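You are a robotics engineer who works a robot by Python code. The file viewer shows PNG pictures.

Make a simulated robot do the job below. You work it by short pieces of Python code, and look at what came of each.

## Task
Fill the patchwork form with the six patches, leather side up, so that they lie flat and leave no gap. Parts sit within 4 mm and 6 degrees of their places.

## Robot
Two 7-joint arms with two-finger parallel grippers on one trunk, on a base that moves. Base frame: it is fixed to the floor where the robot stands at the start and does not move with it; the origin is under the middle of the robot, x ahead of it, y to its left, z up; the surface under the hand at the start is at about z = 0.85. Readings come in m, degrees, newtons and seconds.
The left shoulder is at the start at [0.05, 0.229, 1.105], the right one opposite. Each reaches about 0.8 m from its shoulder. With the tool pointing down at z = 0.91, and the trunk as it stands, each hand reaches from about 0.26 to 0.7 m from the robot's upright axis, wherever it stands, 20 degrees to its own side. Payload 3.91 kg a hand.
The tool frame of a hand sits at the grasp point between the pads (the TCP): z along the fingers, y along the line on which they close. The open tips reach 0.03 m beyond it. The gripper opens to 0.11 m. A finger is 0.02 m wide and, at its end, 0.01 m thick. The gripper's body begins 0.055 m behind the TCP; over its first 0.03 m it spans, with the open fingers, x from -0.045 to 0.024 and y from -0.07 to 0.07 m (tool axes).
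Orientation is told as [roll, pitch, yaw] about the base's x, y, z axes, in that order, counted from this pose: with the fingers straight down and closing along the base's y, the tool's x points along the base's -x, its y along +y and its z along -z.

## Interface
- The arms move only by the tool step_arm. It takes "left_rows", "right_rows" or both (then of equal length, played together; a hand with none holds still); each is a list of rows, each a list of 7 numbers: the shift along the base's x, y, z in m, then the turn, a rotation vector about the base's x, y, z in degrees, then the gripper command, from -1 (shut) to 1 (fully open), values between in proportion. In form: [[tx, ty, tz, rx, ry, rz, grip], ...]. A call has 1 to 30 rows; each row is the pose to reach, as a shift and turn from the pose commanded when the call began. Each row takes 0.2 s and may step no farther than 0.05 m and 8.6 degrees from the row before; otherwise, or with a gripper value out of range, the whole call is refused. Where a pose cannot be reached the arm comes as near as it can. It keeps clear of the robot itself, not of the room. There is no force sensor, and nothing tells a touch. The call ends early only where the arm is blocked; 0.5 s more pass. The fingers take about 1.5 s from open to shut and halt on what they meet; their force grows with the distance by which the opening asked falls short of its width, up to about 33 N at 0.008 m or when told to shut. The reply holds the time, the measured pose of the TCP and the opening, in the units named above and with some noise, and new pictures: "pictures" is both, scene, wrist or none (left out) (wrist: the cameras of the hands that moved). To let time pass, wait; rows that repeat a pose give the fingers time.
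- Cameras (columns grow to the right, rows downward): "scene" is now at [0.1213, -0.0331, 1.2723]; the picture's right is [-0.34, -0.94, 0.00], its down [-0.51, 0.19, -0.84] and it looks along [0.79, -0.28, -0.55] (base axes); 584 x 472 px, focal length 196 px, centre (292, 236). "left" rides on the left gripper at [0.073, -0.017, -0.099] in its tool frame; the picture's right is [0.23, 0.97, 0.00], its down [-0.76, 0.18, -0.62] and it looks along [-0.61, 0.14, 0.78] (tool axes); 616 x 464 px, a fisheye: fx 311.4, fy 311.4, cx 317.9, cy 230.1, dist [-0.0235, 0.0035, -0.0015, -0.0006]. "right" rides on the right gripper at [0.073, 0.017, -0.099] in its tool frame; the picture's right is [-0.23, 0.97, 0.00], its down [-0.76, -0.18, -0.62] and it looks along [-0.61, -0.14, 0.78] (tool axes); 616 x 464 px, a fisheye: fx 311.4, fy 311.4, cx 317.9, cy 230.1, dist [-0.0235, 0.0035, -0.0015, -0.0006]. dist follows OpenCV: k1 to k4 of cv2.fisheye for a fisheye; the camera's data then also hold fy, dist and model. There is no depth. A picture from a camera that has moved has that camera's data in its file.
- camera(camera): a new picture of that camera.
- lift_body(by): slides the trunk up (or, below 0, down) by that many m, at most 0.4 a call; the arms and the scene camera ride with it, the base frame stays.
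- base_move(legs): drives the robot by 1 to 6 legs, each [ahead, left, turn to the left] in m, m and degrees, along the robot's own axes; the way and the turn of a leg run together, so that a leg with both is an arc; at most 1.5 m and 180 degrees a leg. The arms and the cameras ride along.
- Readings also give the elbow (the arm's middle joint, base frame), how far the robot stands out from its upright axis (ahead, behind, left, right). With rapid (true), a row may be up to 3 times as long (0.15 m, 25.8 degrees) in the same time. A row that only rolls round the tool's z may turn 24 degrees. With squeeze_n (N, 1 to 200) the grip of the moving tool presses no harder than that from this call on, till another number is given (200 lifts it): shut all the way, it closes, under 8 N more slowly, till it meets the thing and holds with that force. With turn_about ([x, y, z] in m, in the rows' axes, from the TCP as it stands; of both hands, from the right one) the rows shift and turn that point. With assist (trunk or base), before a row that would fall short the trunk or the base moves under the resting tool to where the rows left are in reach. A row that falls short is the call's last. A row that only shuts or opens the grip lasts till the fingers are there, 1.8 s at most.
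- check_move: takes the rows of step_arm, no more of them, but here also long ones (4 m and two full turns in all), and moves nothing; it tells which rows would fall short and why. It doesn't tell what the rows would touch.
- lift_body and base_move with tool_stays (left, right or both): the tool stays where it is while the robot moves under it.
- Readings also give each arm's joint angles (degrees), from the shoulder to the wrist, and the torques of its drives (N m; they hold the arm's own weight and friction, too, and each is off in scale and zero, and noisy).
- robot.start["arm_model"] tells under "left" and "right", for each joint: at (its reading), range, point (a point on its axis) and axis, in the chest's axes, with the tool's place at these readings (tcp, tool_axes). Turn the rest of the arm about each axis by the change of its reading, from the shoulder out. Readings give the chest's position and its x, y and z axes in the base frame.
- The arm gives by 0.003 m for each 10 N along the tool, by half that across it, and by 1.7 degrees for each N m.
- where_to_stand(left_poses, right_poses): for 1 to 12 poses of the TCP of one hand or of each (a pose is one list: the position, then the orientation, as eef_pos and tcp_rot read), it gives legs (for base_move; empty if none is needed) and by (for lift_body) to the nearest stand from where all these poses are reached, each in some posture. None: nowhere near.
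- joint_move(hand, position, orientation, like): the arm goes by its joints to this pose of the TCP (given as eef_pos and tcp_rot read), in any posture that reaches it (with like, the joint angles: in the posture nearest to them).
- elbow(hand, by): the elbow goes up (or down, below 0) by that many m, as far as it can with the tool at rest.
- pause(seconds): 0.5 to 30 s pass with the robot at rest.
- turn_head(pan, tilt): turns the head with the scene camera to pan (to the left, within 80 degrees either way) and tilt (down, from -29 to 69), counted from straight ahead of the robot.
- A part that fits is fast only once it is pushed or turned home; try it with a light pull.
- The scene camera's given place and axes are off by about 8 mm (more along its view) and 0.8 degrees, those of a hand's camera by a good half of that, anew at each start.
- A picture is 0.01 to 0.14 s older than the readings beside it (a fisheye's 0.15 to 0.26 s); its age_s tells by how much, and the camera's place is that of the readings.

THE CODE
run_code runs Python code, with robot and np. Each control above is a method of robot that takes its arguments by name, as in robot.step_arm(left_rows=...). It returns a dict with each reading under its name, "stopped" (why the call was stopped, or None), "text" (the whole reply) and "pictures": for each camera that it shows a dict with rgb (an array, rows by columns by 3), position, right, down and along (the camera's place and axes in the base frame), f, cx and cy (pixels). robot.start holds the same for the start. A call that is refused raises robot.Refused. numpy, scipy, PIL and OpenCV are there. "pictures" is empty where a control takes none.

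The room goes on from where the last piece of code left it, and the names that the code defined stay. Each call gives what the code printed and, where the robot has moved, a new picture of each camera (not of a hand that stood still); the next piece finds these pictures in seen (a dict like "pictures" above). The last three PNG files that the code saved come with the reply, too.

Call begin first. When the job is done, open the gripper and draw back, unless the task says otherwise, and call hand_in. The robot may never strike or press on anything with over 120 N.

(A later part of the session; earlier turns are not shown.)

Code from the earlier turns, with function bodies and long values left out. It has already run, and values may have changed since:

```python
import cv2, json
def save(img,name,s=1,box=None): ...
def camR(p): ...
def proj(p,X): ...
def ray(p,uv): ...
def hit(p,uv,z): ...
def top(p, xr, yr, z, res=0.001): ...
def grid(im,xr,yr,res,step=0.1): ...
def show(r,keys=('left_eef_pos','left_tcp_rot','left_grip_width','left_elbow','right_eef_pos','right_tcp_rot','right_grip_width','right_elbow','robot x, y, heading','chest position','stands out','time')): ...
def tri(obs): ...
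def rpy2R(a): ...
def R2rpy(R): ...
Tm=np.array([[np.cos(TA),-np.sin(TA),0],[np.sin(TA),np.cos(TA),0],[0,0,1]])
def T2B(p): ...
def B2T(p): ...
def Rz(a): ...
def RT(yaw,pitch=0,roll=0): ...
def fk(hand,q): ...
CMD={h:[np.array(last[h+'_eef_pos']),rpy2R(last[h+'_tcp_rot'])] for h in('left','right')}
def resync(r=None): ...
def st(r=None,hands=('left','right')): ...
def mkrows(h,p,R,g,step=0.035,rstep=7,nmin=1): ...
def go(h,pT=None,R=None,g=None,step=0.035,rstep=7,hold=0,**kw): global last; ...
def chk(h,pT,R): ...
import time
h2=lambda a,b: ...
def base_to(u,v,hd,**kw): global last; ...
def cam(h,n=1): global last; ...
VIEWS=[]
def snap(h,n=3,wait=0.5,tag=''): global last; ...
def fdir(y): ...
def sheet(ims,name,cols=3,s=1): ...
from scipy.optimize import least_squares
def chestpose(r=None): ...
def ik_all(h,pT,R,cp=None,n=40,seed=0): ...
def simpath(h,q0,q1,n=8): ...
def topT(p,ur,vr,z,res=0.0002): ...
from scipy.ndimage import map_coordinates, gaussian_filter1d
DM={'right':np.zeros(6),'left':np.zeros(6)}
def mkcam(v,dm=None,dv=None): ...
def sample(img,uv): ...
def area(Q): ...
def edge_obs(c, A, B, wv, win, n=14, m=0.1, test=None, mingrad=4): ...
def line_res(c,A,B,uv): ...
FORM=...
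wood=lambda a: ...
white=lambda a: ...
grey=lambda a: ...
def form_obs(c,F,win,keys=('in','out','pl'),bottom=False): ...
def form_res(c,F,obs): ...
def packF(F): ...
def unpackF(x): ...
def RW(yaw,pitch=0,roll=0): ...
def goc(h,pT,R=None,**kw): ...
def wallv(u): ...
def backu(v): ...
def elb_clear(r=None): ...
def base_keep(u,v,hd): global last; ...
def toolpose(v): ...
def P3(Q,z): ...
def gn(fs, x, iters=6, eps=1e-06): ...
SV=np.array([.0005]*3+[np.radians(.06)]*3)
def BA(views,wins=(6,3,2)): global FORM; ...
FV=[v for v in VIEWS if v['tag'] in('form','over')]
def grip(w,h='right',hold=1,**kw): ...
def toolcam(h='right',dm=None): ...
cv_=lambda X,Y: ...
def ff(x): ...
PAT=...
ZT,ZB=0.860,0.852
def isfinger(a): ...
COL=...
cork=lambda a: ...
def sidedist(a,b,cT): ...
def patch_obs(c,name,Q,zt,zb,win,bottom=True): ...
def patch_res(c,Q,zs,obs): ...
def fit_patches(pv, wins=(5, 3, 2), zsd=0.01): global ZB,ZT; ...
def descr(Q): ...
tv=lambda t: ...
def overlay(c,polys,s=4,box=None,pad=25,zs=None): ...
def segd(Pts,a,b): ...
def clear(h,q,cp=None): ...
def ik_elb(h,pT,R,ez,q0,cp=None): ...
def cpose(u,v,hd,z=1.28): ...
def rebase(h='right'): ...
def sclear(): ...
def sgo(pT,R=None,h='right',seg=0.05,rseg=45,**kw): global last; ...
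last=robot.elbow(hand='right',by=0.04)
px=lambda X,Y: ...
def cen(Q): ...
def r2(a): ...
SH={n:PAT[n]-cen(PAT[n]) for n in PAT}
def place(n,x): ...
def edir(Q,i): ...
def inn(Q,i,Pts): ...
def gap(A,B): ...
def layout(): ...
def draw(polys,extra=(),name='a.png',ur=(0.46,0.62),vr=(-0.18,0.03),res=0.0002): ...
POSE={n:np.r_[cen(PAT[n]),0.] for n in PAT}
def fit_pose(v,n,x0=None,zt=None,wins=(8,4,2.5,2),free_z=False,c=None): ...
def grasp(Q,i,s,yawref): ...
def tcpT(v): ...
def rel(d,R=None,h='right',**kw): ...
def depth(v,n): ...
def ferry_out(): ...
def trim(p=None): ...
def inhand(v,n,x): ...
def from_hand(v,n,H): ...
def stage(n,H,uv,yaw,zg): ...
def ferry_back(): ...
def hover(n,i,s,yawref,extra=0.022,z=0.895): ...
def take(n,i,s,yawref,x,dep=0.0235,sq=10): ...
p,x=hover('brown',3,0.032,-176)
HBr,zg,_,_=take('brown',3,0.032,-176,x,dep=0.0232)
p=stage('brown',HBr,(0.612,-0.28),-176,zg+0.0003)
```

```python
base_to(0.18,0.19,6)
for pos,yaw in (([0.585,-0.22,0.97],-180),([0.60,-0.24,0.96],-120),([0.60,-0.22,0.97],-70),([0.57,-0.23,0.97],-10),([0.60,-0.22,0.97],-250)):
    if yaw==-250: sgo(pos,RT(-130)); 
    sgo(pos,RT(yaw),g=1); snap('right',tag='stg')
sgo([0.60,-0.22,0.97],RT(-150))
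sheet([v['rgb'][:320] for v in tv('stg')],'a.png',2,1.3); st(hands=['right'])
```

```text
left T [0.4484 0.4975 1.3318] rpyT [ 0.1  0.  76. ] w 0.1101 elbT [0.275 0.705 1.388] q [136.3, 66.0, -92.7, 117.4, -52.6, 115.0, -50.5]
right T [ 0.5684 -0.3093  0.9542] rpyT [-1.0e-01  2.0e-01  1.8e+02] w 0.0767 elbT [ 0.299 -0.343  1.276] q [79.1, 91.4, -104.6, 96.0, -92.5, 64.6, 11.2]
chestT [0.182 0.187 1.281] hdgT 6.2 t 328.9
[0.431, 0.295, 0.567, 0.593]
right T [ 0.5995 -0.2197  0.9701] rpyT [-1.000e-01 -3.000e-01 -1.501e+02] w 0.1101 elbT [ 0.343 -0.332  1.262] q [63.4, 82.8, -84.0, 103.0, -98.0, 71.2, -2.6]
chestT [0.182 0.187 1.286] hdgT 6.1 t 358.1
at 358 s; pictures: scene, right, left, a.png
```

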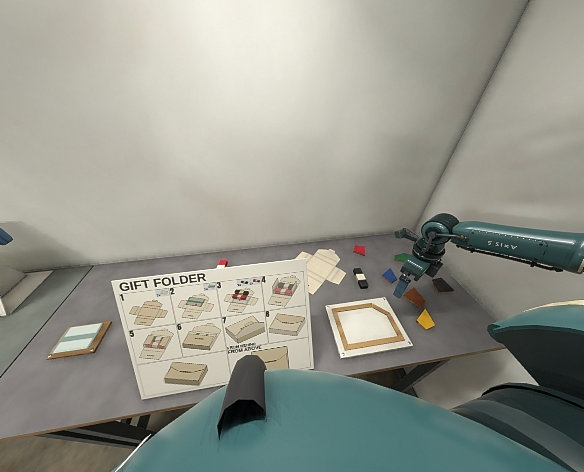

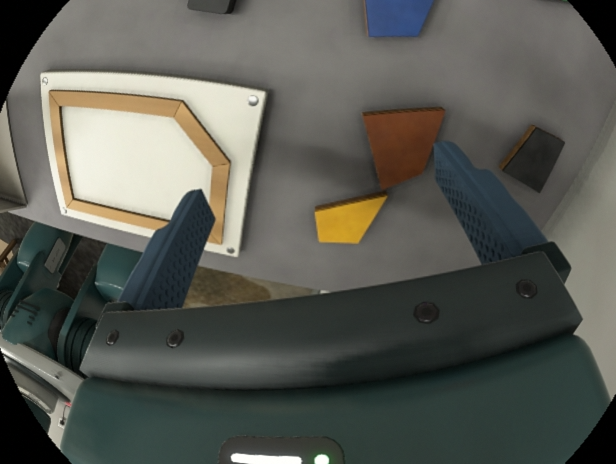

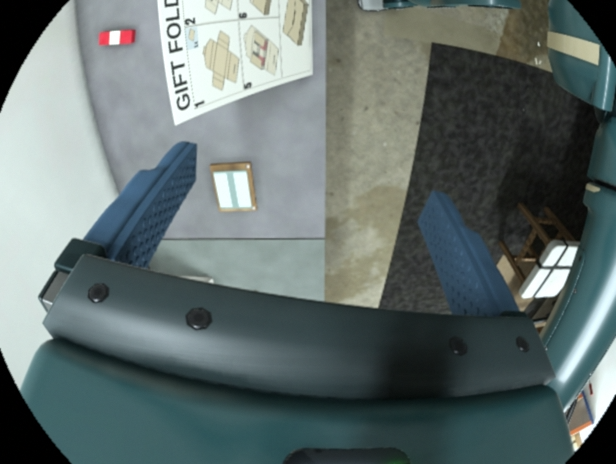

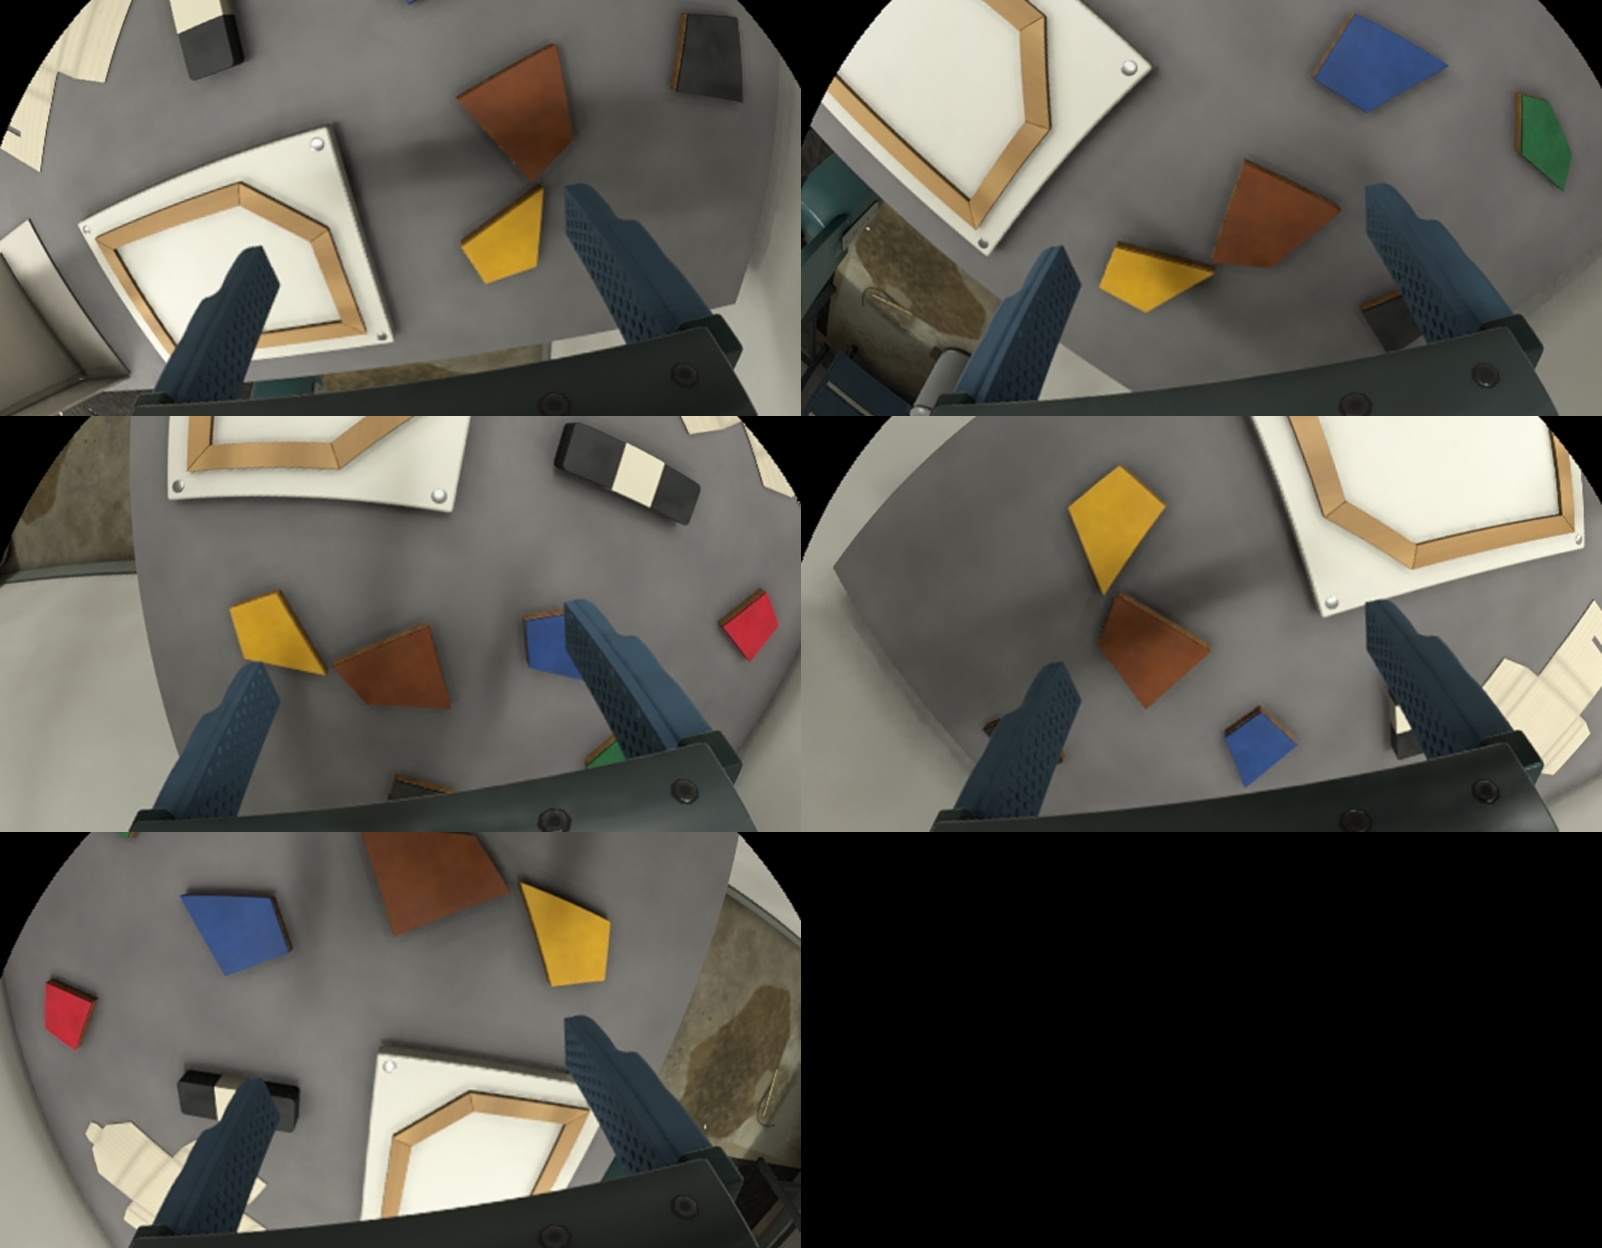

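```python
import itertools
def hull_mask(m,uv,grow=0):
    cv2.fillConvexPoly(m,cv2.convexHull(np.round(uv).astype(np.int32)),1)
def box_pts(xr,yr,zr,n=5): return np.array(list(itertools.product(np.linspace(*xr,3),yr,np.linspace(*zr,n))))
def finger_mask(w,grow=3):
    m=np.zeros((464,616),np.uint8); c=toolcam()
    for s in(-1,1):
        hull_mask(m,proj(c,box_pts((-.0095,.0105),(s*w/2,s*(w/2+.0115)),(0.0,0.029))))
        hull_mask(m,proj(c,box_pts((-.0095,.0105),(s*w/2,s*(w/2+.017)),(-.055,0.008))))
    cv2.fillPoly(m,[np.array([[0,464],[0,312],[103,310],[200,305],[300,296],[400,283],[480,266],[545,250],[616,240],[616,464]])],1)
    return cv2.dilate(m,np.ones((2*grow+1,2*grow+1),np.uint8))>0
def prism_mask(c,Q,zt,zb,grow=2):
    m=np.zeros((464,616),np.uint8); D=np.concatenate([Q[i]+(Q[(i+1)%len(Q)]-Q[i])*np.linspace(0,1,4,endpoint=False)[:,None] for i in range(len(Q))])
    hull_mask(m,np.concatenate([proj(c,P3(D,zt)),proj(c,P3(D,zb))]))
    return cv2.dilate(m,np.ones((2*grow+1,2*grow+1),np.uint8))>0
_edge_obs0=edge_obs
def edge_obs(c,*a,**k):
    uv=_edge_obs0(c,*a,**k)
    if 'mask' in c and len(uv):
        ij=np.clip(np.round(uv).astype(int),0,[615,463]); uv=uv[~c['mask'][ij[:,1],ij[:,0]]]
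    return uv
for v in VIEWS: v['mask']=finger_mask(v['w'])
for n in('yellow','blue','brown'): PAT[n]=place(n,POSE[n])
stg=tv('stg')
PV={'red':tv('red')+tv('green')[2:]+[stg[2],stg[4]],'green':tv('green')+tv('black')[:1]+[stg[1]],'black':tv('black')+tv('green')[2:]+[stg[0]],'blue':stg[1:]+tv('st_blue'),'yellow':stg+tv('st_yellow'),'brown':stg+tv('st_brown')}
def BA2(fviews,pv,wins=(4,2.5,2)):
    global FORM,ZT,ZB
    views=list(fviews)
    for n in pv:
        for v in pv[n]:
            if not any(v is w for w in views): views.append(v)
    for win in wins:
        x=list(packF(FORM))+list(DM['right'])+[ZT,ZB]; ix={}
        for n in pv: ix[n]=list(range(len(x),len(x)+PAT[n].size)); x+=list(PAT[n].ravel())
        nn=len(x); iv=[]
        for v in views: iv.append(list(range(len(x),len(x)+6))); x+=list(v.get('dv',np.zeros(6)))
        x=np.array(x); x0=x.copy(); im=list(range(30,36))
        fs=[(lambda x:np.r_[(x[:nn]-x0[:nn])/0.02,x[30:36]/np.array([.004]*3+[.01]*3)],list(range(nn)),False)]; kf=[];kp=[]
        for j,v in enumerate(views):
            sl=iv[j]; fs.append((lambda x,sl=sl:x[sl]/SV,sl,False))
            if any(v is w for w in fviews):
                ob=form_obs(mkcam(v),FORM,win); fs.append((lambda x,v=v,sl=sl,ob=ob:form_res(mkcam(v,x[30:36],x[sl]),unpackF(x[:30]),ob)/0.5,list(range(36))+sl,True)); kf.append(len(fs)-1)
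            for n in pv:
                if any(v is w for w in pv[n]):
                    ob=patch_obs(mkcam(v),n,PAT[n],ZT,ZB,win)
                    fs.append((lambda x,v=v,n=n,ob=ob,sl=sl:patch_res(mkcam(v,x[30:36],x[sl]),x[ix[n]].reshape(-1,2),x[36:38],ob)/1.5,im+[36,37]+ix[n]+sl,True)); kp.append(len(fs)-1)
        x,sd=gn(fs,x,3); FORM=unpackF(x[:30].copy()); DM['right']=x[30:36].copy(); ZT,ZB=x[36:38]
        for n in pv: PAT[n]=x[ix[n]].reshape(-1,2).copy()
        for j,v in enumerate(views): v['dv']=x[iv[j]].copy()
        print(win,[np.median(abs(np.concatenate([fs[k][0](x) for k in kk]))).round(2) for kk in(kf,kp)],x[[28,29,36,37]].round(4),(sd[28:38]*1e3).round(2))
    return views
DM_old=DM['right'].copy(); SH_old=dict(SH)
t0=time.time(); vs=BA2(FV+stg+tv('fing')[:1],PV); print(time.time()-t0)
print(DM['right'][:3]*1000,np.degrees(DM['right'][3:])); print('form',descr(FORM['in']))
for n in PAT: print(n,descr(PAT[n]))
print(np.std([v['dv'] for v in vs],0)*[1e3,1e3,1e3,57.3,57.3,57.3])
s=least_squares(ff,[.01,-.01,0,0,.03,0,0],x_scale=1e-3); print((s.x[:5]*1000).round(2),np.degrees(s.x[5:]))
SH={n:PAT[n]-cen(PAT[n]) for n in PAT}; POSE={n:np.r_[cen(PAT[n]),0.] for n in PAT}; LAY=layout()
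```

```text
4 [np.float64(0.24), np.float64(0.14)] [0.8661 0.8628 0.8592 0.8516] [0.72 0.72 0.16 0.16 0.68 0.45 0.5  0.83 0.72 0.73]
2.5 [np.float64(0.24), np.float64(0.14)] [0.8662 0.8628 0.8593 0.8517] [0.72 0.72 0.16 0.16 0.68 0.45 0.5  0.83 0.72 0.73]
2 [np.float64(0.24), np.float64(0.14)] [0.8662 0.8628 0.8593 0.8517] [0.72 0.72 0.16 0.16 0.68 0.45 0.5  0.83 0.72 0.73]
78.93577790260315
[-3.06283577 -0.9160294   3.40883828] [ 0.09708191 -0.25244344 -0.81265918]
form ('L', array([150.3,  63.9,  47.7, 116.9,  97.6]), 'ang@v', array([ 90.1,  90.1, 134.9, 135.1,  89.9]), 'area', 14123)
red ('L', array([39.1, 50.4, 54. , 41.8]), 'ang@v', array([99. , 98.8, 72.1, 90.1]), 'area', 2102)
green ('L', array([24. , 38.4, 56.5, 29. , 46.9]), 'ang@v', array([135. ,  80.5, 124.9,  64.2, 135.3]), 'area', 2114)
black ('L', array([50.2, 58.2, 56.9, 42. ]), 'ang@v', array([108.1,  81. ,  81.1,  89.8]), 'area', 2637)
blue ('L', array([57.7, 41.3, 32.8, 56. ]), 'ang@v', array([ 55.3,  99.2,  90. , 115.5]), 'area', 2004)
yellow ('L', array([61.1, 32.6, 34.9, 54.6]), 'ang@v', array([ 52.4,  99.2,  99.3, 109.1]), 'area', 1884)
brown ('L', array([61.2, 63.9, 34.8, 54.9]), 'ang@v', array([ 71. ,  80.7,  80.6, 127.8]), 'area', 2683)
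[0.43451974 0.36575856 0.42587676 0.03292    0.02373591 0.02989149]
[ 9.88 -9.02  0.8   0.39 28.69] [0.16603983 0.23528747]
rim gaps [0.57 0.58 0.6  0.66 0.82 0.84 0.86 0.88 0.88 0.88 0.89 0.91 0.92 0.93
 0.93 0.94 1.   1.03 1.04]
pair gaps [0.41 0.71 0.86 0.77 0.83 0.8  1.01 0.91 0.77]
at 358 s; pictures: none, as the robot has not moved
```

```python
a_=edir(SH_old['yellow'],0)-edir(SH['yellow'],0)
for v in tv('touch')[-3:]:
    x,i=fit_pose(v,'yellow',[0.8446,0.1844,a_],free_z=True); print('touch depth',tcpT(v)[2]-x[3],tcpT(v)[2])
sgo([0.64,-0.18,0.96],RT(-70)); base_to(0.225,0.14,12)
sgo([0.80,-0.18,0.95],RT(-22)); p,x=hover('red',2,0.021,-22)
```

```text
touch depth 0.021223985831249625 0.8810211986406044
touch depth 0.02121562281236611 0.8810220558317706
touch depth 0.021267004181765636 0.8810173809708888
left T [0.4625 0.4771 1.3359] rpyT [ 0.   0.  81.9] w 0.1101 elbT [0.268 0.662 1.388] q [136.2, 66.0, -92.6, 117.5, -52.6, 114.9, -50.5]
right T [ 0.7211 -0.1798  0.9598] rpyT [  0.   -0.2 -64.3] w 0.1101 elbT [ 0.483 -0.338  1.245] q [68.8, 73.1, -88.6, 97.7, -99.2, 72.1, -77.8]
chestT [0.227 0.139 1.284] hdgT 12.0 t 363.3
[0.488, 0.295, 0.567, 0.578]
[ 0.84520603 -0.19215516] -21.273122514981438 0.0479522138614945
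[-7.15039013e-04 -2.69498955e-04 -2.85118330e-03 -1.06495128e-08] {'n': [(0, 13), (1, 16), (2, 18), (3, 13)], 'med': 0.47, 'sd': [0.06, 0.04, 2.75, 0.0]}
[ 0.85337559 -0.197811   -0.00206758  0.8576677 ] {'n': [(0, 13), (1, 16), (2, 18), (3, 13)], 'med': 0.32, 'sd': [0.13, 0.09, 2.27, 0.18]} [ 0.84466253 -0.19188554  0.89388925]
right T [ 0.8447 -0.1926  0.8938] rpyT [  0.    0.2 -21.5] w 0.0703 elbT [ 0.57  -0.242  1.192] q [65.8, 47.5, -86.1, 49.6, -93.4, 69.0, -144.2]
chestT [0.227 0.139 1.284] hdgT 12.0 t 370.9
sign 0.261166547359081
at 371 s; pictures: scene, right, left, a.png
```

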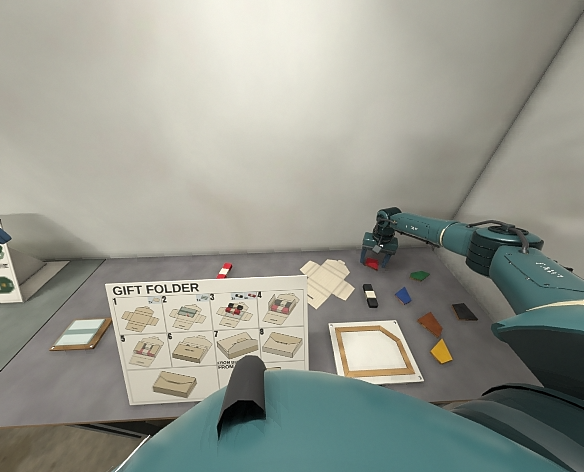

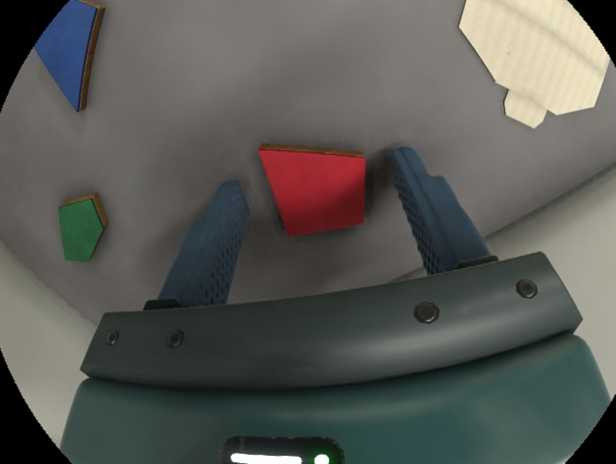

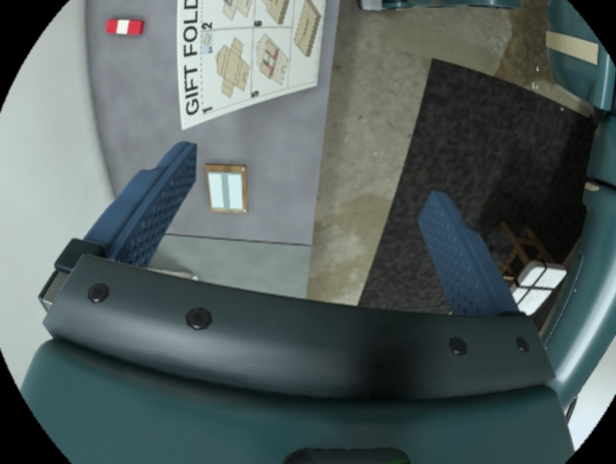

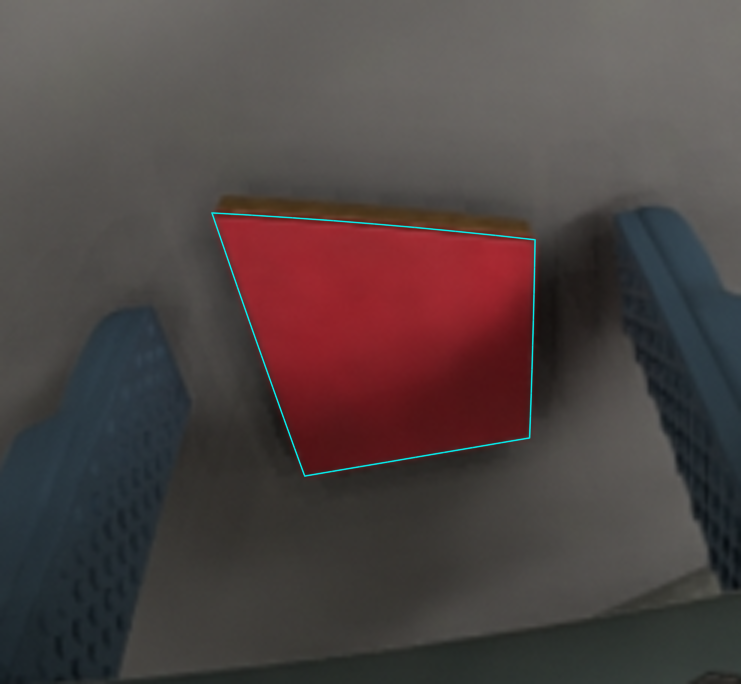

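```python
DT={}; TOUCHV={}
def snap(h,n=3,wait=0.5,tag='',_s=snap):
    p=_s(h,n,wait,tag)
    if h=='right': p['mask']=finger_mask(p['w'],1)
    return p
def touch_off(n,i,s,yawref,x):
    c,yaw,w=grasp(place(n,x),i,s,yawref)
    go('right',[*c,0.8845],RT(yaw),step=0.005); log=[]
    for k in range(7):
        p=snap('right',n=2,tag='to_'+n); xx,_=fit_pose(p,n,x[:3],free_z=True); d=tcpT(p)[2]-xx[3]; log.append(d)
        print('cmd %.4f read %.4f depth %.4f'%(CMD['right'][0][2],tcpT(p)[2],d),last['right_joint torques'][:4])
        if k and log[-2]-d<0.0004: break
        rel([0,0,-0.0013])
    DT[n]=d; TOUCHV[n]=p; return xx,CMD['right'][0][2]-tcpT(p)[2]
def take2(n,i,s,yawref,x,up,sq=8):
    xx,over=touch_off(n,i,s,yawref,x); rel([0,0,up+0.0012])
    for k in range(4):
        p=snap('right',n=2,tag='pk_'+n); xx,_=fit_pose(p,n,xx[:3],free_z=True); d=tcpT(p)[2]-xx[3]-DT[n]
        c,yaw,w=grasp(place(n,xx),i,s,yawref); e=c-tcpT(p)[:2]; ye=(yaw-R2rpy(Tm.T@mkcam(p)['Rt'])[2]+180)%360-180; print('up',round(d*1000,2),'off',(e*1000).round(2),round(ye,2))
        if abs(d-up)<0.00025 and np.linalg.norm(e)<0.0008: break
        rel([*e,up-d],Rz(ye)@CMD['right'][1])
    pre=p; xpre=xx
    go('right',g=-1,hold=2,squeeze_n=sq); p=snap('right',tag='held'); xx,i_=fit_pose(p,n,xx[:3],xx[3],free_z=True); H=inhand(p,n,xx)
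    print('width',p['w'],'expected',round(w,4),'up',tcpT(p)[2]-xx[3]-DT[n],i_,'moved',((xx-xpre)*1000).round(2))
    rel([0,0,0.02],step=0.01); p2=snap('right',tag='held'); x0=from_hand(p2,n,H); x2,i_=fit_pose(p2,n,x0[:3],x0[3],free_z=True); print('after lift',p2['w'],((x2-x0)*1000).round(2),i_)
    sheet([p['rgb'][70:300,190:460],p2['rgb'][70:300,190:460]],'a.png',2,3)
    return dict(n=n,H=H,pre=pre,p=p,p2=p2,up=d)
HD=take2('red',2,0.021,-22,x,0.0040)
```

```text
cmd 0.8845 read 0.8847 depth 0.0268 [12.59, 4.22, 3.69, 0.67]
cmd 0.8832 read 0.8838 depth 0.0259 [12.64, 3.85, 3.69, 0.72]
cmd 0.8819 read 0.8831 depth 0.0243 [12.74, 3.68, 3.67, 0.71]
cmd 0.8806 read 0.8803 depth 0.0224 [12.59, 4.22, 3.65, 0.68]
cmd 0.8793 read 0.8802 depth 0.0223 [11.57, 3.31, 3.19, 0.97]
up 4.08 off [-0.13  0.63] -0.02
width 0.0468 expected 0.048 up 0.004866101776775711 {'n': [(0, 10), (1, 16), (2, 8), (3, 13)], 'med': 0.55, 'sd': [0.16, 0.09, 2.59, 0.2]} moved [ 0.93 -0.4   5.39  0.1 ]
after lift 0.0468 [-0.01 -0.    2.09 -0.03] {'n': [(0, 10), (1, 16), (2, 8), (3, 13)], 'med': 0.56, 'sd': [0.16, 0.1, 2.65, 0.2]}
at 386 s; pictures: scene, right, a.png
```

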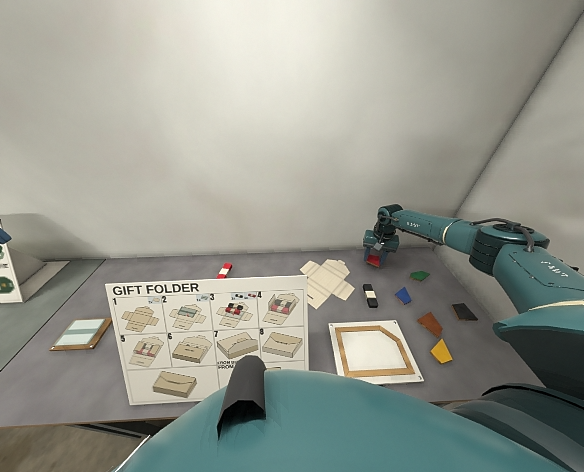

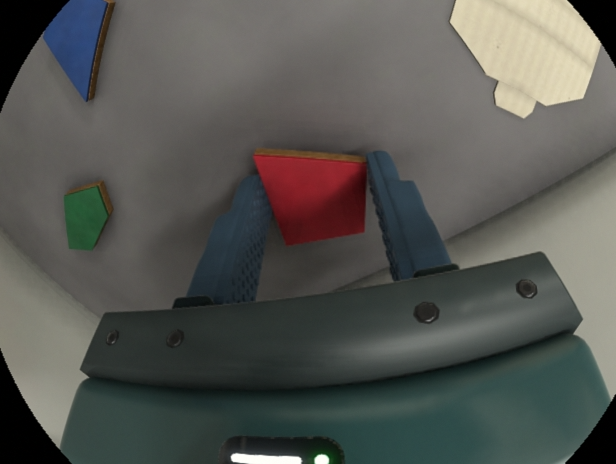

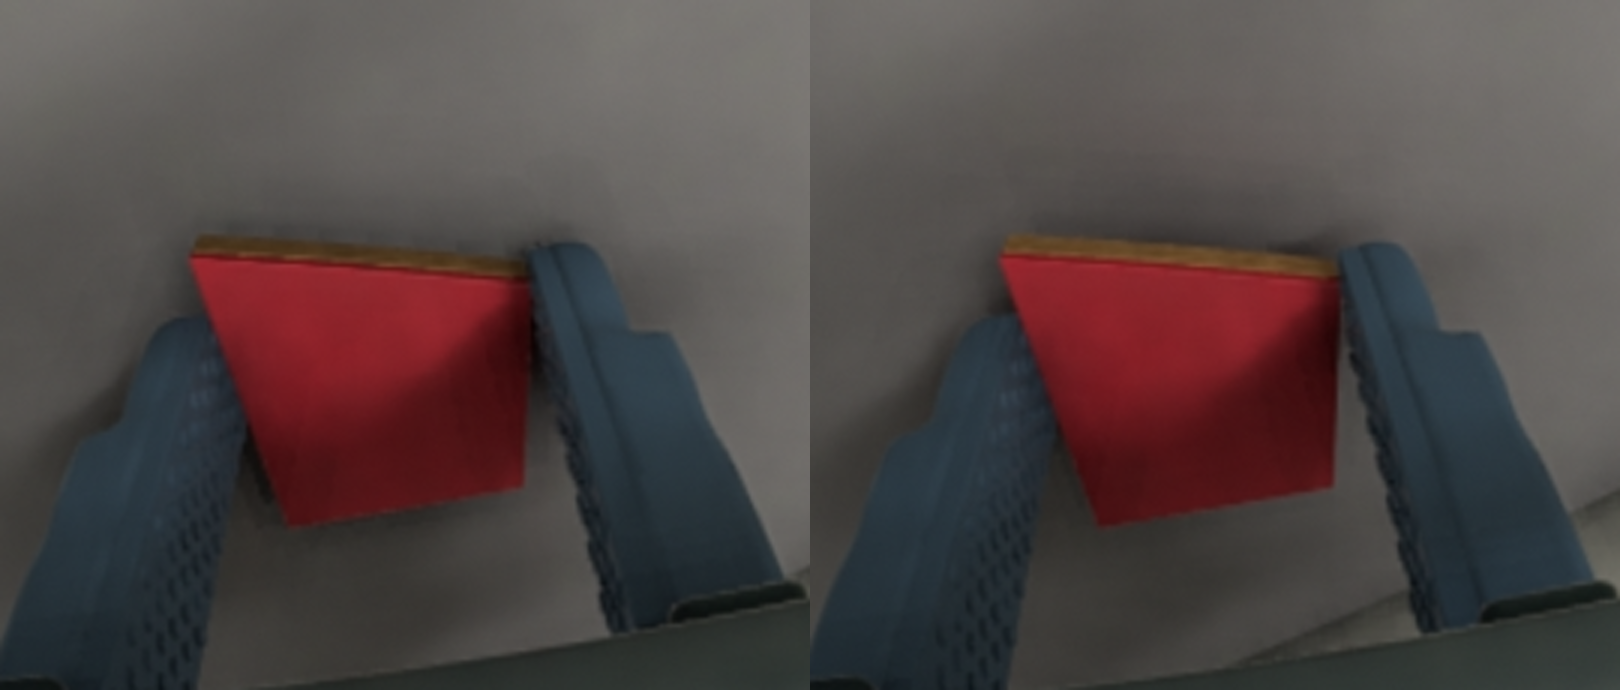

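```python
LT=0.0012; TH=0.0076
def patch_obs(c,name,Q,zt,zb,win,bottom=True):
    obs=[]; cT=B2T(c['position']); N=len(Q); isc,wv=COL[name]
    for i in range(N):
        a,b=Q[i],Q[(i+1)%N]; sd=sidedist(a,b,cT); n=int(np.clip(np.linalg.norm(b-a)/0.0025,5,20))
        M=(a+b)/2; H=cT[2]-zt; wpx=-sd/H*(zt-zb)*311/np.linalg.norm(cT-[*M,zt])*0.85
        if wpx<0.2:
            uv=edge_obs(c,P3(a,zt),P3(b,zt),wv,win,n,test=lambda i_,o_:isc(i_) and not isfinger(o_),mingrad=2)
            if len(uv): obs.append((i,0,uv,0.3))
        elif name!='brown':
            uv=edge_obs(c,P3(a,zt-LT),P3(b,zt-LT),wv if name!='black' else [-1,0,.6],win,n,test=lambda i_,o_:isc(i_) and not isfinger(o_),mingrad=2)
            if len(uv): obs.append((i,2,uv,0.8))
        if bottom and wpx>2.8:
            uv=edge_obs(c,P3(a,zb),P3(b,zb),[.3,-.1,-1],min(win,2.5),n,test=lambda i_,o_:cork(i_) and not isfinger(o_),mingrad=2)
            if len(uv): obs.append((i,1,uv,0.7))
    return obs
def patch_res(c,Q,zs,obs,lt=None):
    zs=[zs[0],zs[1],zs[0]-(LT if lt is None else lt)]
    return np.concatenate([line_res(c,P3(Q[i],zs[k]),P3(Q[(i+1)%len(Q)],zs[k]),uv)/s for i,k,uv,s in obs]+[np.zeros(0)])
# leather thickness per colour, from well-determined patches
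for n in('yellow','blue','green','black','red'):
    ob=[(mkcam(v),[o for o in patch_obs(mkcam(v),n,PAT[n],ZT,ZB,2.5) if o[1]==2]) for v in PV[n]]
    s=least_squares(lambda t:np.concatenate([patch_res(c,PAT[n],[ZT,ZB],o,t[0]) for c,o in ob]),[0.001],loss='soft_l1',x_scale=1e-3); print(n,s.x)
c=mkcam(HD['pre']); x,i=fit_pose(HD['pre'],'red',free_z=True); print(x,i,tcpT(HD['pre'])[2]-x[3])
Q=place('red',x); ob=patch_obs(c,'red',Q,x[3],x[3]-TH,2.5)
for o in ob: print(o[0],o[1],(patch_res(c,Q,[x[3],x[3]-TH],[o])*o[3]).round(1))
save(HD['pre']['rgb'],'a.png',9,(245,135,385,260))
```

```text
yellow [0.00028914]
blue [0.00026769]
green [0.00035233]
black [0.00043212]
red [0.00053759]
[ 8.53123731e-01 -1.98717004e-01 -1.81265638e-04  8.57815387e-01] {'n': [(0, 15), (1, 20), (2, 20), (3, 16)], 'med': 0.21, 'sd': [0.1, 0.07, 1.98, 0.14]} 0.026785757418197886
0 0 [ 0.   0.  -0.1  0.1  0.1 -0.1 -0.3 -0.1 -0.5 -0.6  0.2  0.5  0.4  0.4
  0.3]
1 2 [-0.  -0.3 -0.1 -0.  -0.3 -0.2  0.  -0.2 -0.3  0.  -0.1 -0.1  0.  -0.1
 -0.3 -0.  -0.1 -0.2 -0.  -0.1]
1 1 [ 0.3  0.   0.   0.4  0.2  0.1  0.4  0.3 -0.   0.4  0.3  0.3  0.4  0.3
  0.2  0.1  0.4  0.2 -0.   0.4]
2 0 [ 0.  -0.1  0.1  0.1 -0.1  0.1  0.   0.1  0.1  0.1  0.   0.  -0.   0.
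 -0.1  0.1 -0.3 -0.  -0.   0.1]
3 0 [ 0.1  0.   0.  -0.1  0.1 -0.  -0.1 -0.1  0.1  0.1 -0.  -0.2 -0.  -0.2
 -0.2 -0.1]
at 386 s; pictures: a.png
```

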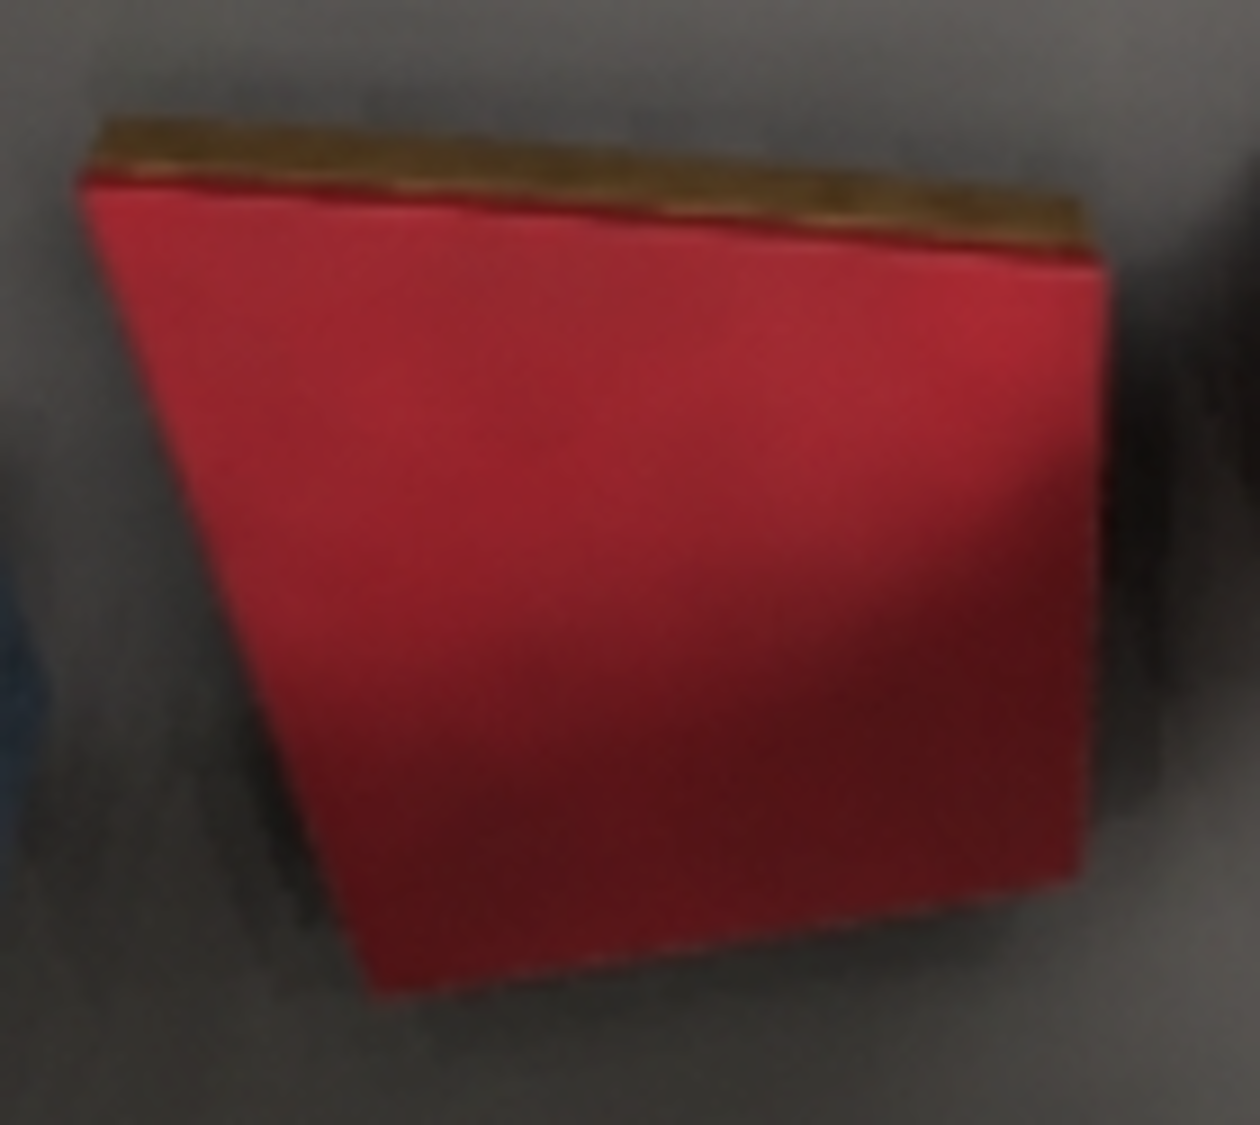

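```python
LT=0.0004; D0=0.02125
def refit_shape(n,v,x,wprior=0.00025):
    c=mkcam(v); z=tcpT(v)[2]-D0; xx,_=fit_pose(v,n,x[:3],zt=z); Q0=place(n,xx); Q=Q0.copy()
    for win in(3,2):
        ob=patch_obs(c,n,Q,z,z-TH,win)
        y,sd=gn([(lambda y:patch_res(c,y.reshape(-1,2),[z,z-TH],ob)/2,list(range(Q.size)),True),(lambda y:(y-Q0.ravel())/wprior,list(range(Q.size)),False)],Q.ravel().copy(),4,1e-7); Q=y.reshape(-1,2)
    print(n,'old',descr(SH[n])); SH[n]=(Q-cen(Q))@r2(xx[2]); print(n,'new',descr(SH[n]))
    DT[n]=tcpT(v)[2]-fit_pose(v,n,np.r_[cen(Q),xx[2]],zt=z,free_z=True)[0][3]; print('DT',DT[n])
refit_shape('red',TOUCHV['red'],x,0.0005)
def fit6(v,n,x,wins=(3,2),c=None):
    # pose with tilt: returns x(4) and slopes
    c=c or mkcam(v); y=np.r_[x,0,0]
    def res(y,ob):
        Q=place(n,y); z=y[3]+(Q-y[:2])@y[4:6]; o=[]
        for i,k,uv,s in ob:
            j=(i+1)%len(Q); dz=[0,TH,LT][k]; o.append(line_res(c,P3(Q[i],z[i]-dz),P3(Q[j],z[j]-dz),uv)/s)
        return np.concatenate(o)
    for win in wins:
        ob=patch_obs(c,n,place(n,y),y[3],y[3]-TH,win)
        y,sd=gn([(lambda y:res(y,ob),list(range(6)),True),(lambda y:y[4:]/0.05,[4,5],False)],y,4,1e-7)
    return y,sd,np.median(abs(res(y,ob)))
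for k,z in(('pre',0.858),('p',0.858),('p2',0.878)):
    v=HD[k]; x,i=fit_pose(v,'red',zt=z,free_z=True); y,sd,m=fit6(v,'red',x); print(k,'up',round(1000*(tcpT(v)[2]-x[3]-DT['red']),2),i['med'],'tilt',np.degrees(y[4:]).round(2),np.degrees(sd[4:]).round(2),round(m,2),'tooltilt',R2rpy(Tm.T@mkcam(v)['Rt']).round(2))
HD['H']=inhand(v,'red',x); print(HD['H']*1000)
```

```text
red old ('L', array([39.1, 50.4, 54. , 41.8]), 'ang@v', array([99. , 98.8, 72.1, 90.1]), 'area', 2102)
red new ('L', array([38.8, 50.1, 53.7, 41.1]), 'ang@v', array([99.5, 98.5, 71.9, 90.1]), 'area', 2065)
DT 0.021216992689454983
pre up 4.04 0.18 tilt [-0.15 -0.17] [0.23 0.33] 0.28 tooltilt [  0.18  -0.13 -21.34]
p up 4.64 0.28 tilt [ 0.15 -0.16] [0.28 0.36] 0.24 tooltilt [  0.15  -0.22 -21.35]
p2 up 4.72 0.28 tilt [ 0.39 -0.13] [0.27 0.36] 0.26 tooltilt [  0.19  -0.17 -21.36]
[[-31.93409948  17.81575326  26.08372023]
 [  6.3495211   23.9446036   25.9924821 ]
 [ 21.49440102 -23.79440162  25.79401765]
 [-32.20459311 -23.32148371  25.95135079]]
at 386 s; pictures: none, as the robot has not moved
```

```python
def edge_obs2(c,A,B,win,n,test,m=0.1,mingrad=5):
    s=np.linspace(m,1-m,n)[:,None]; X=A+(B-A)*s; uv=proj(c,X); t=proj(c,X+(B-A)*0.01)-uv; t/=np.linalg.norm(t,axis=1,keepdims=True)
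    nn=np.stack([-t[:,1],t[:,0]],1); out3=np.cross(B-A,[0,0,1.]); out3/=np.linalg.norm(out3)
    nn*=np.sign(np.sum(nn*(proj(c,X+out3*0.001)-uv),1))[:,None]
    o=np.arange(-win-3,win+3.01,0.25); res=[]
    G=uv[:,None,None,:]+nn[:,None,None,:]*o[None,:,None,None]+t[:,None,None,:]*np.array([-1.5,-.5,.5,1.5])[None,None,:,None]
    col=sample(c['rgb'],G).mean(2); g=np.linalg.norm(gaussian_filter1d(col,2.0,axis=1,order=1)*4,axis=2)
    for i in range(n):
        if not(4<uv[i,0]<611 and 4<uv[i,1]<459) or np.hypot(*(uv[i]-[318,230]))>320: continue
        gi=g[i]; ks=[k for k in range(12,len(o)-12) if gi[k]>=gi[k-1] and gi[k]>gi[k+1] and gi[k]>mingrad and gi[k]>0.25*gi[12:-12].max() and test(col[i,k-8],col[i,k+8])]
        if not ks: continue
        k=ks[0]; d=0.5*(gi[k-1]-gi[k+1])/(gi[k-1]-2*gi[k]+gi[k+1]); q=uv[i]+nn[i]*(o[k]+0.25*d)
        if 'mask' in c and c['mask'][int(round(np.clip(q[1],0,463))),int(round(np.clip(q[0],0,615)))]: continue
        res.append(q)
    return np.array(res).reshape(-1,2)
COL['brown']=(lambda a:a[0]>1.5*a[1] and a[0]>2.0*a[2] and a[0]<2.6*a[1] and a[1]>1.2*a[2],COL['brown'][1])
COL['yellow']=(lambda a:a[0]>2.8*a[2] and a[1]>2.1*a[2] and a[0]>80,COL['yellow'][1])
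def patch_obs_f(c,name,Q,zt,win):
    obs=[]; cT=B2T(c['position']); N=len(Q); isc,_=COL[name]
    for i in range(N):
        a,b=Q[i],Q[(i+1)%N]; sd=sidedist(a,b,cT); n=int(np.clip(np.linalg.norm(b-a)/0.0025,5,20))
        M=(a+b)/2; wpx=-sd/(cT[2]-zt)*TH*311/np.linalg.norm(cT-[*M,zt])*0.85
        if wpx>0.2 and name in('brown',): 
            uv=edge_obs2(c,P3(a,zt-LT),P3(b,zt-LT),win,n,lambda i_,o_:isc(i_) and not isc(o_),mingrad=3)
            if len(uv): obs.append((i,2,uv,1.2))
            continue
        k=0 if wpx<0.2 else 2
        uv=edge_obs2(c,P3(a,zt-LT*k/2),P3(b,zt-LT*k/2),win,n,lambda i_,o_:isc(i_) and not isc(o_),mingrad=3)
        if len(uv): obs.append((i,k,uv,0.3 if k==0 else 0.6))
    return obs
def fit_f(c,n,x,zsd=1e-6,wins=(4,2.5,2),tilt=False):
    y=np.r_[x[:4],0,0]; z0=x[3]
    def res(y,ob):
        Q=place(n,y); z=y[3]+(Q-y[:2])@y[4:6]; o=[np.zeros(0)]
        for i,k,uv,s in ob:
            j=(i+1)%len(Q); dz=[0,TH,LT][k]; o.append(line_res(c,P3(Q[i],z[i]-dz),P3(Q[j],z[j]-dz),uv)/s)
        return np.concatenate(o)
    for win in wins:
        ob=patch_obs_f(c,n,place(n,y),y[3],win); yp=y.copy()
        y,sd=gn([(lambda y:res(y,ob),list(range(6)),True),(lambda y:np.r_[(y[:3]-yp[:3])/[.003,.003,.1],(y[3]-z0)/zsd,y[4:]/(0.1 if tilt else 1e-6)],list(range(6)),False)],y,4,1e-7)
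    r=res(y,ob)
    return y,dict(n=[(o[0],len(o[2])) for o in ob],med=round(float(np.median(abs(r))),2) if len(r) else None,sd=(sd*1000).round(2).tolist()[:4])
PLACED={}
def ZF(): return FORM['zp']+TH
def loc_form(v,held=None,wins=(6,3,2)):
    v['mask']=finger_mask(v['w'],1); fm=finger_mask(v['w'],3)
    for win in wins:
        c=mkcam(v); m=fm.copy()
        for n,x in PLACED.items(): m|=prism_mask(c,place(n,x),ZF(),FORM['zp'],4)
        if held: x=from_hand(v,held['n'],held['H']); m|=prism_mask(c,place(held['n'],x),x[3],x[3]-TH,4)
        c['mask']=m; ob=form_obs(c,FORM,win)
        dv,sd=gn([(lambda d:form_res(mkcam(v,None,d),FORM,ob)/0.4,list(range(6)),True),(lambda d:d/(SV*[1.5,1.5,1.5,1,1,1]),list(range(6)),False)],v.get('dv',np.zeros(6)).copy(),3); v['dv']=dv
    r=form_res(mkcam(v),FORM,ob); return dict(n=len(r),med=round(float(np.median(abs(r))),2),dv=(dv*[1e3,1e3,1e3,57.3,57.3,57.3]).round(2).tolist())
RIMS={'red':(0,4),'black':(3,4),'green':(1,2,3),'blue':(0,1),'yellow':(3,),'brown':(0,)}
def gaps(n,x):
    Q=place(n,x); o={}
    for i in RIMS[n]: o['rim%d'%i]=(np.sort(inn(FORM['in'],i,Q))[:2]*1000).round(2).tolist()
    for m,y in PLACED.items():
        if m!=n and gap(Q,place(m,y))<0.008: o[m]=round(float(gap(Q,place(m,y)))*1000,2)
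    return o
def look(held,verbose=True,name='a.png'):
    v=snap('right',tag='pl'); n=held['n']; li=loc_form(v,held); c=mkcam(v); x0=from_hand(v,n,held['H'])
    x,i=fit_f(c,n,x0); xf,_=fit_f(c,n,x,zsd=0.01,wins=(2,))
    tipz=B2T(c['t'])[2]-(D0+TH)
    if verbose: print('form',li,'| patch',i,'slip',((x[:3]-x0[:3])*[1e3,1e3,57.3]).round(2),'dzfree %.2f'%((xf[3]-x[3])*1e3),'\n  bottom %.2f tips %.2f above floor'%((x[3]-ZF())*1e3,(tipz-FORM['zp'])*1e3),gaps(n,x),'tilt',R2rpy(Tm.T@c['Rt']).round(2),'w',v['w'])
    if name: save(overlay(c,[(place(n,x),x[3]),(FORM['in'],FORM['zr'])]+[(place(m,y),ZF()) for m,y in PLACED.items()],s=4,box=(170,60,470,290)),name)
    return v,x[:4]
def steer(v,x,xt,h,level=False,step=0.004):
    # move the held patch from x to xt (u,v,angle), bottom h above the floor
    c=mkcam(v); a=(xt[2]-x[2]+np.pi)%(2*np.pi)-np.pi; dR=Rz(np.degrees(a))
    if level:
        yaw=R2rpy(Tm.T@c['Rt'])[2]; dR=dR@RT(yaw)@c['Rt'].T
    pc=P3(x[:2],x[3]); pt=P3(xt[:2],ZF()+h); d=pt+dR@(c['t']-pc)-c['t']
    return go('right',B2T(CMD['right'][0]+d),dR@CMD['right'][1],step=step,rstep=3)
def rough(held,xt,h,yawref):
    v=snap('right',n=1,tag='pl'); trim(v); c=mkcam(v); x=from_hand(v,held['n'],held['H']); yaw=R2rpy(Tm.T@c['Rt'])[2]
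    y2=yaw+np.degrees(xt[2]-x[2]); y2=yawref+(y2-yawref+180)%360-180; R=RT(y2)
    Hc=np.r_[cen(held['H'][:,:2]),held['H'][:,2].mean()]; t=B2T(P3(xt[:2],ZF()+h)-R@Hc); print('rough',t,y2); return t,y2
def corner_target(n,edges,g):
    # lay piece edge along form edge; edges: [(piece edge, form edge, gap)]
    def f(x):
        Q=place(n,x); return np.concatenate([inn(FORM['in'],fe,Q[[pe,(pe+1)%len(Q)]])-gg for (pe,fe),gg in zip(edges,g)])*1000
    return least_squares(f,LAY[n],x_scale=[1e-3,1e-3,.02]).x
LAY=layout()
XT=corner_target('red',[(2,4),(3,0)],[0.0003,0.0003]); XA=corner_target('red',[(2,4),(3,0)],[0.002,0.002])
sgo([0.80,-0.18,0.94]); sgo([0.70,-0.16,0.95],RT(-90)); base_to(0.18,0.19,6)
t,y2=rough(HD,XA,0.010,-180); sgo([*t[:2],0.95],RT(-140)); sgo([*t[:2],0.94],RT(y2)); sgo(t); st(hands=['right']); print(sclear())
v,x=look(HD)
```

```text
rim gaps [0.71 0.72 0.72 0.75 0.87 0.88 0.89 0.9  0.9  0.91 0.94 0.94 0.95 0.96
 0.96 0.99 1.02 1.02 1.07]
pair gaps [0.52 1.02 0.86 0.86 0.84 0.88 1.01 0.89 0.7 ]
left T [0.4484 0.4992 1.3352] rpyT [ 0.2 -0.1 75.9] w 0.1101 elbT [0.279 0.705 1.387] q [136.3, 65.9, -92.6, 117.3, -52.5, 115.1, -50.5]
right T [ 0.6201 -0.1603  0.9492] rpyT [  0.1  -0.4 -96.3] w 0.0468 elbT [ 0.378 -0.314  1.24 ] q [65.4, 73.5, -87.2, 103.0, -102.1, 71.6, -46.6]
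chestT [0.18  0.187 1.282] hdgT 5.9 t 392.5
[0.46, 0.295, 0.567, 0.581]
rough [ 0.52487931 -0.0268084   0.90636313] -181.16159554011605
elbow up 0.032
elbow up 0.027
right T [ 0.5245 -0.0257  0.9063] rpyT [ 1.00e-01 -1.00e-01  1.79e+02] w 0.0468 elbT [ 0.444 -0.277  1.238] q [77.5, 60.7, -115.7, 122.5, -116.9, 63.8, 76.5]
chestT [0.181 0.188 1.283] hdgT 5.9 t 401.8
0.026755602717755074
form {'n': 112, 'med': 0.19, 'dv': [-0.31, 0.57, 0.73, 0.01, 0.0, 0.06]} | patch {'n': [(0, 12), (1, 20), (2, 9), (3, 16)], 'med': 0.29, 'sd': [0.04, 0.04, 2.42, 0.0]} slip [-0.02 -0.04 -0.13] dzfree -0.08 
  bottom 11.00 tips 15.68 above floor {'rim0': [1.44, 1.49], 'rim4': [1.18, 1.25]} tilt [ 1.1000e-01 -1.8000e-01  1.7903e+02] w 0.0468
at 403 s; pictures: scene, right, left, a.png
```

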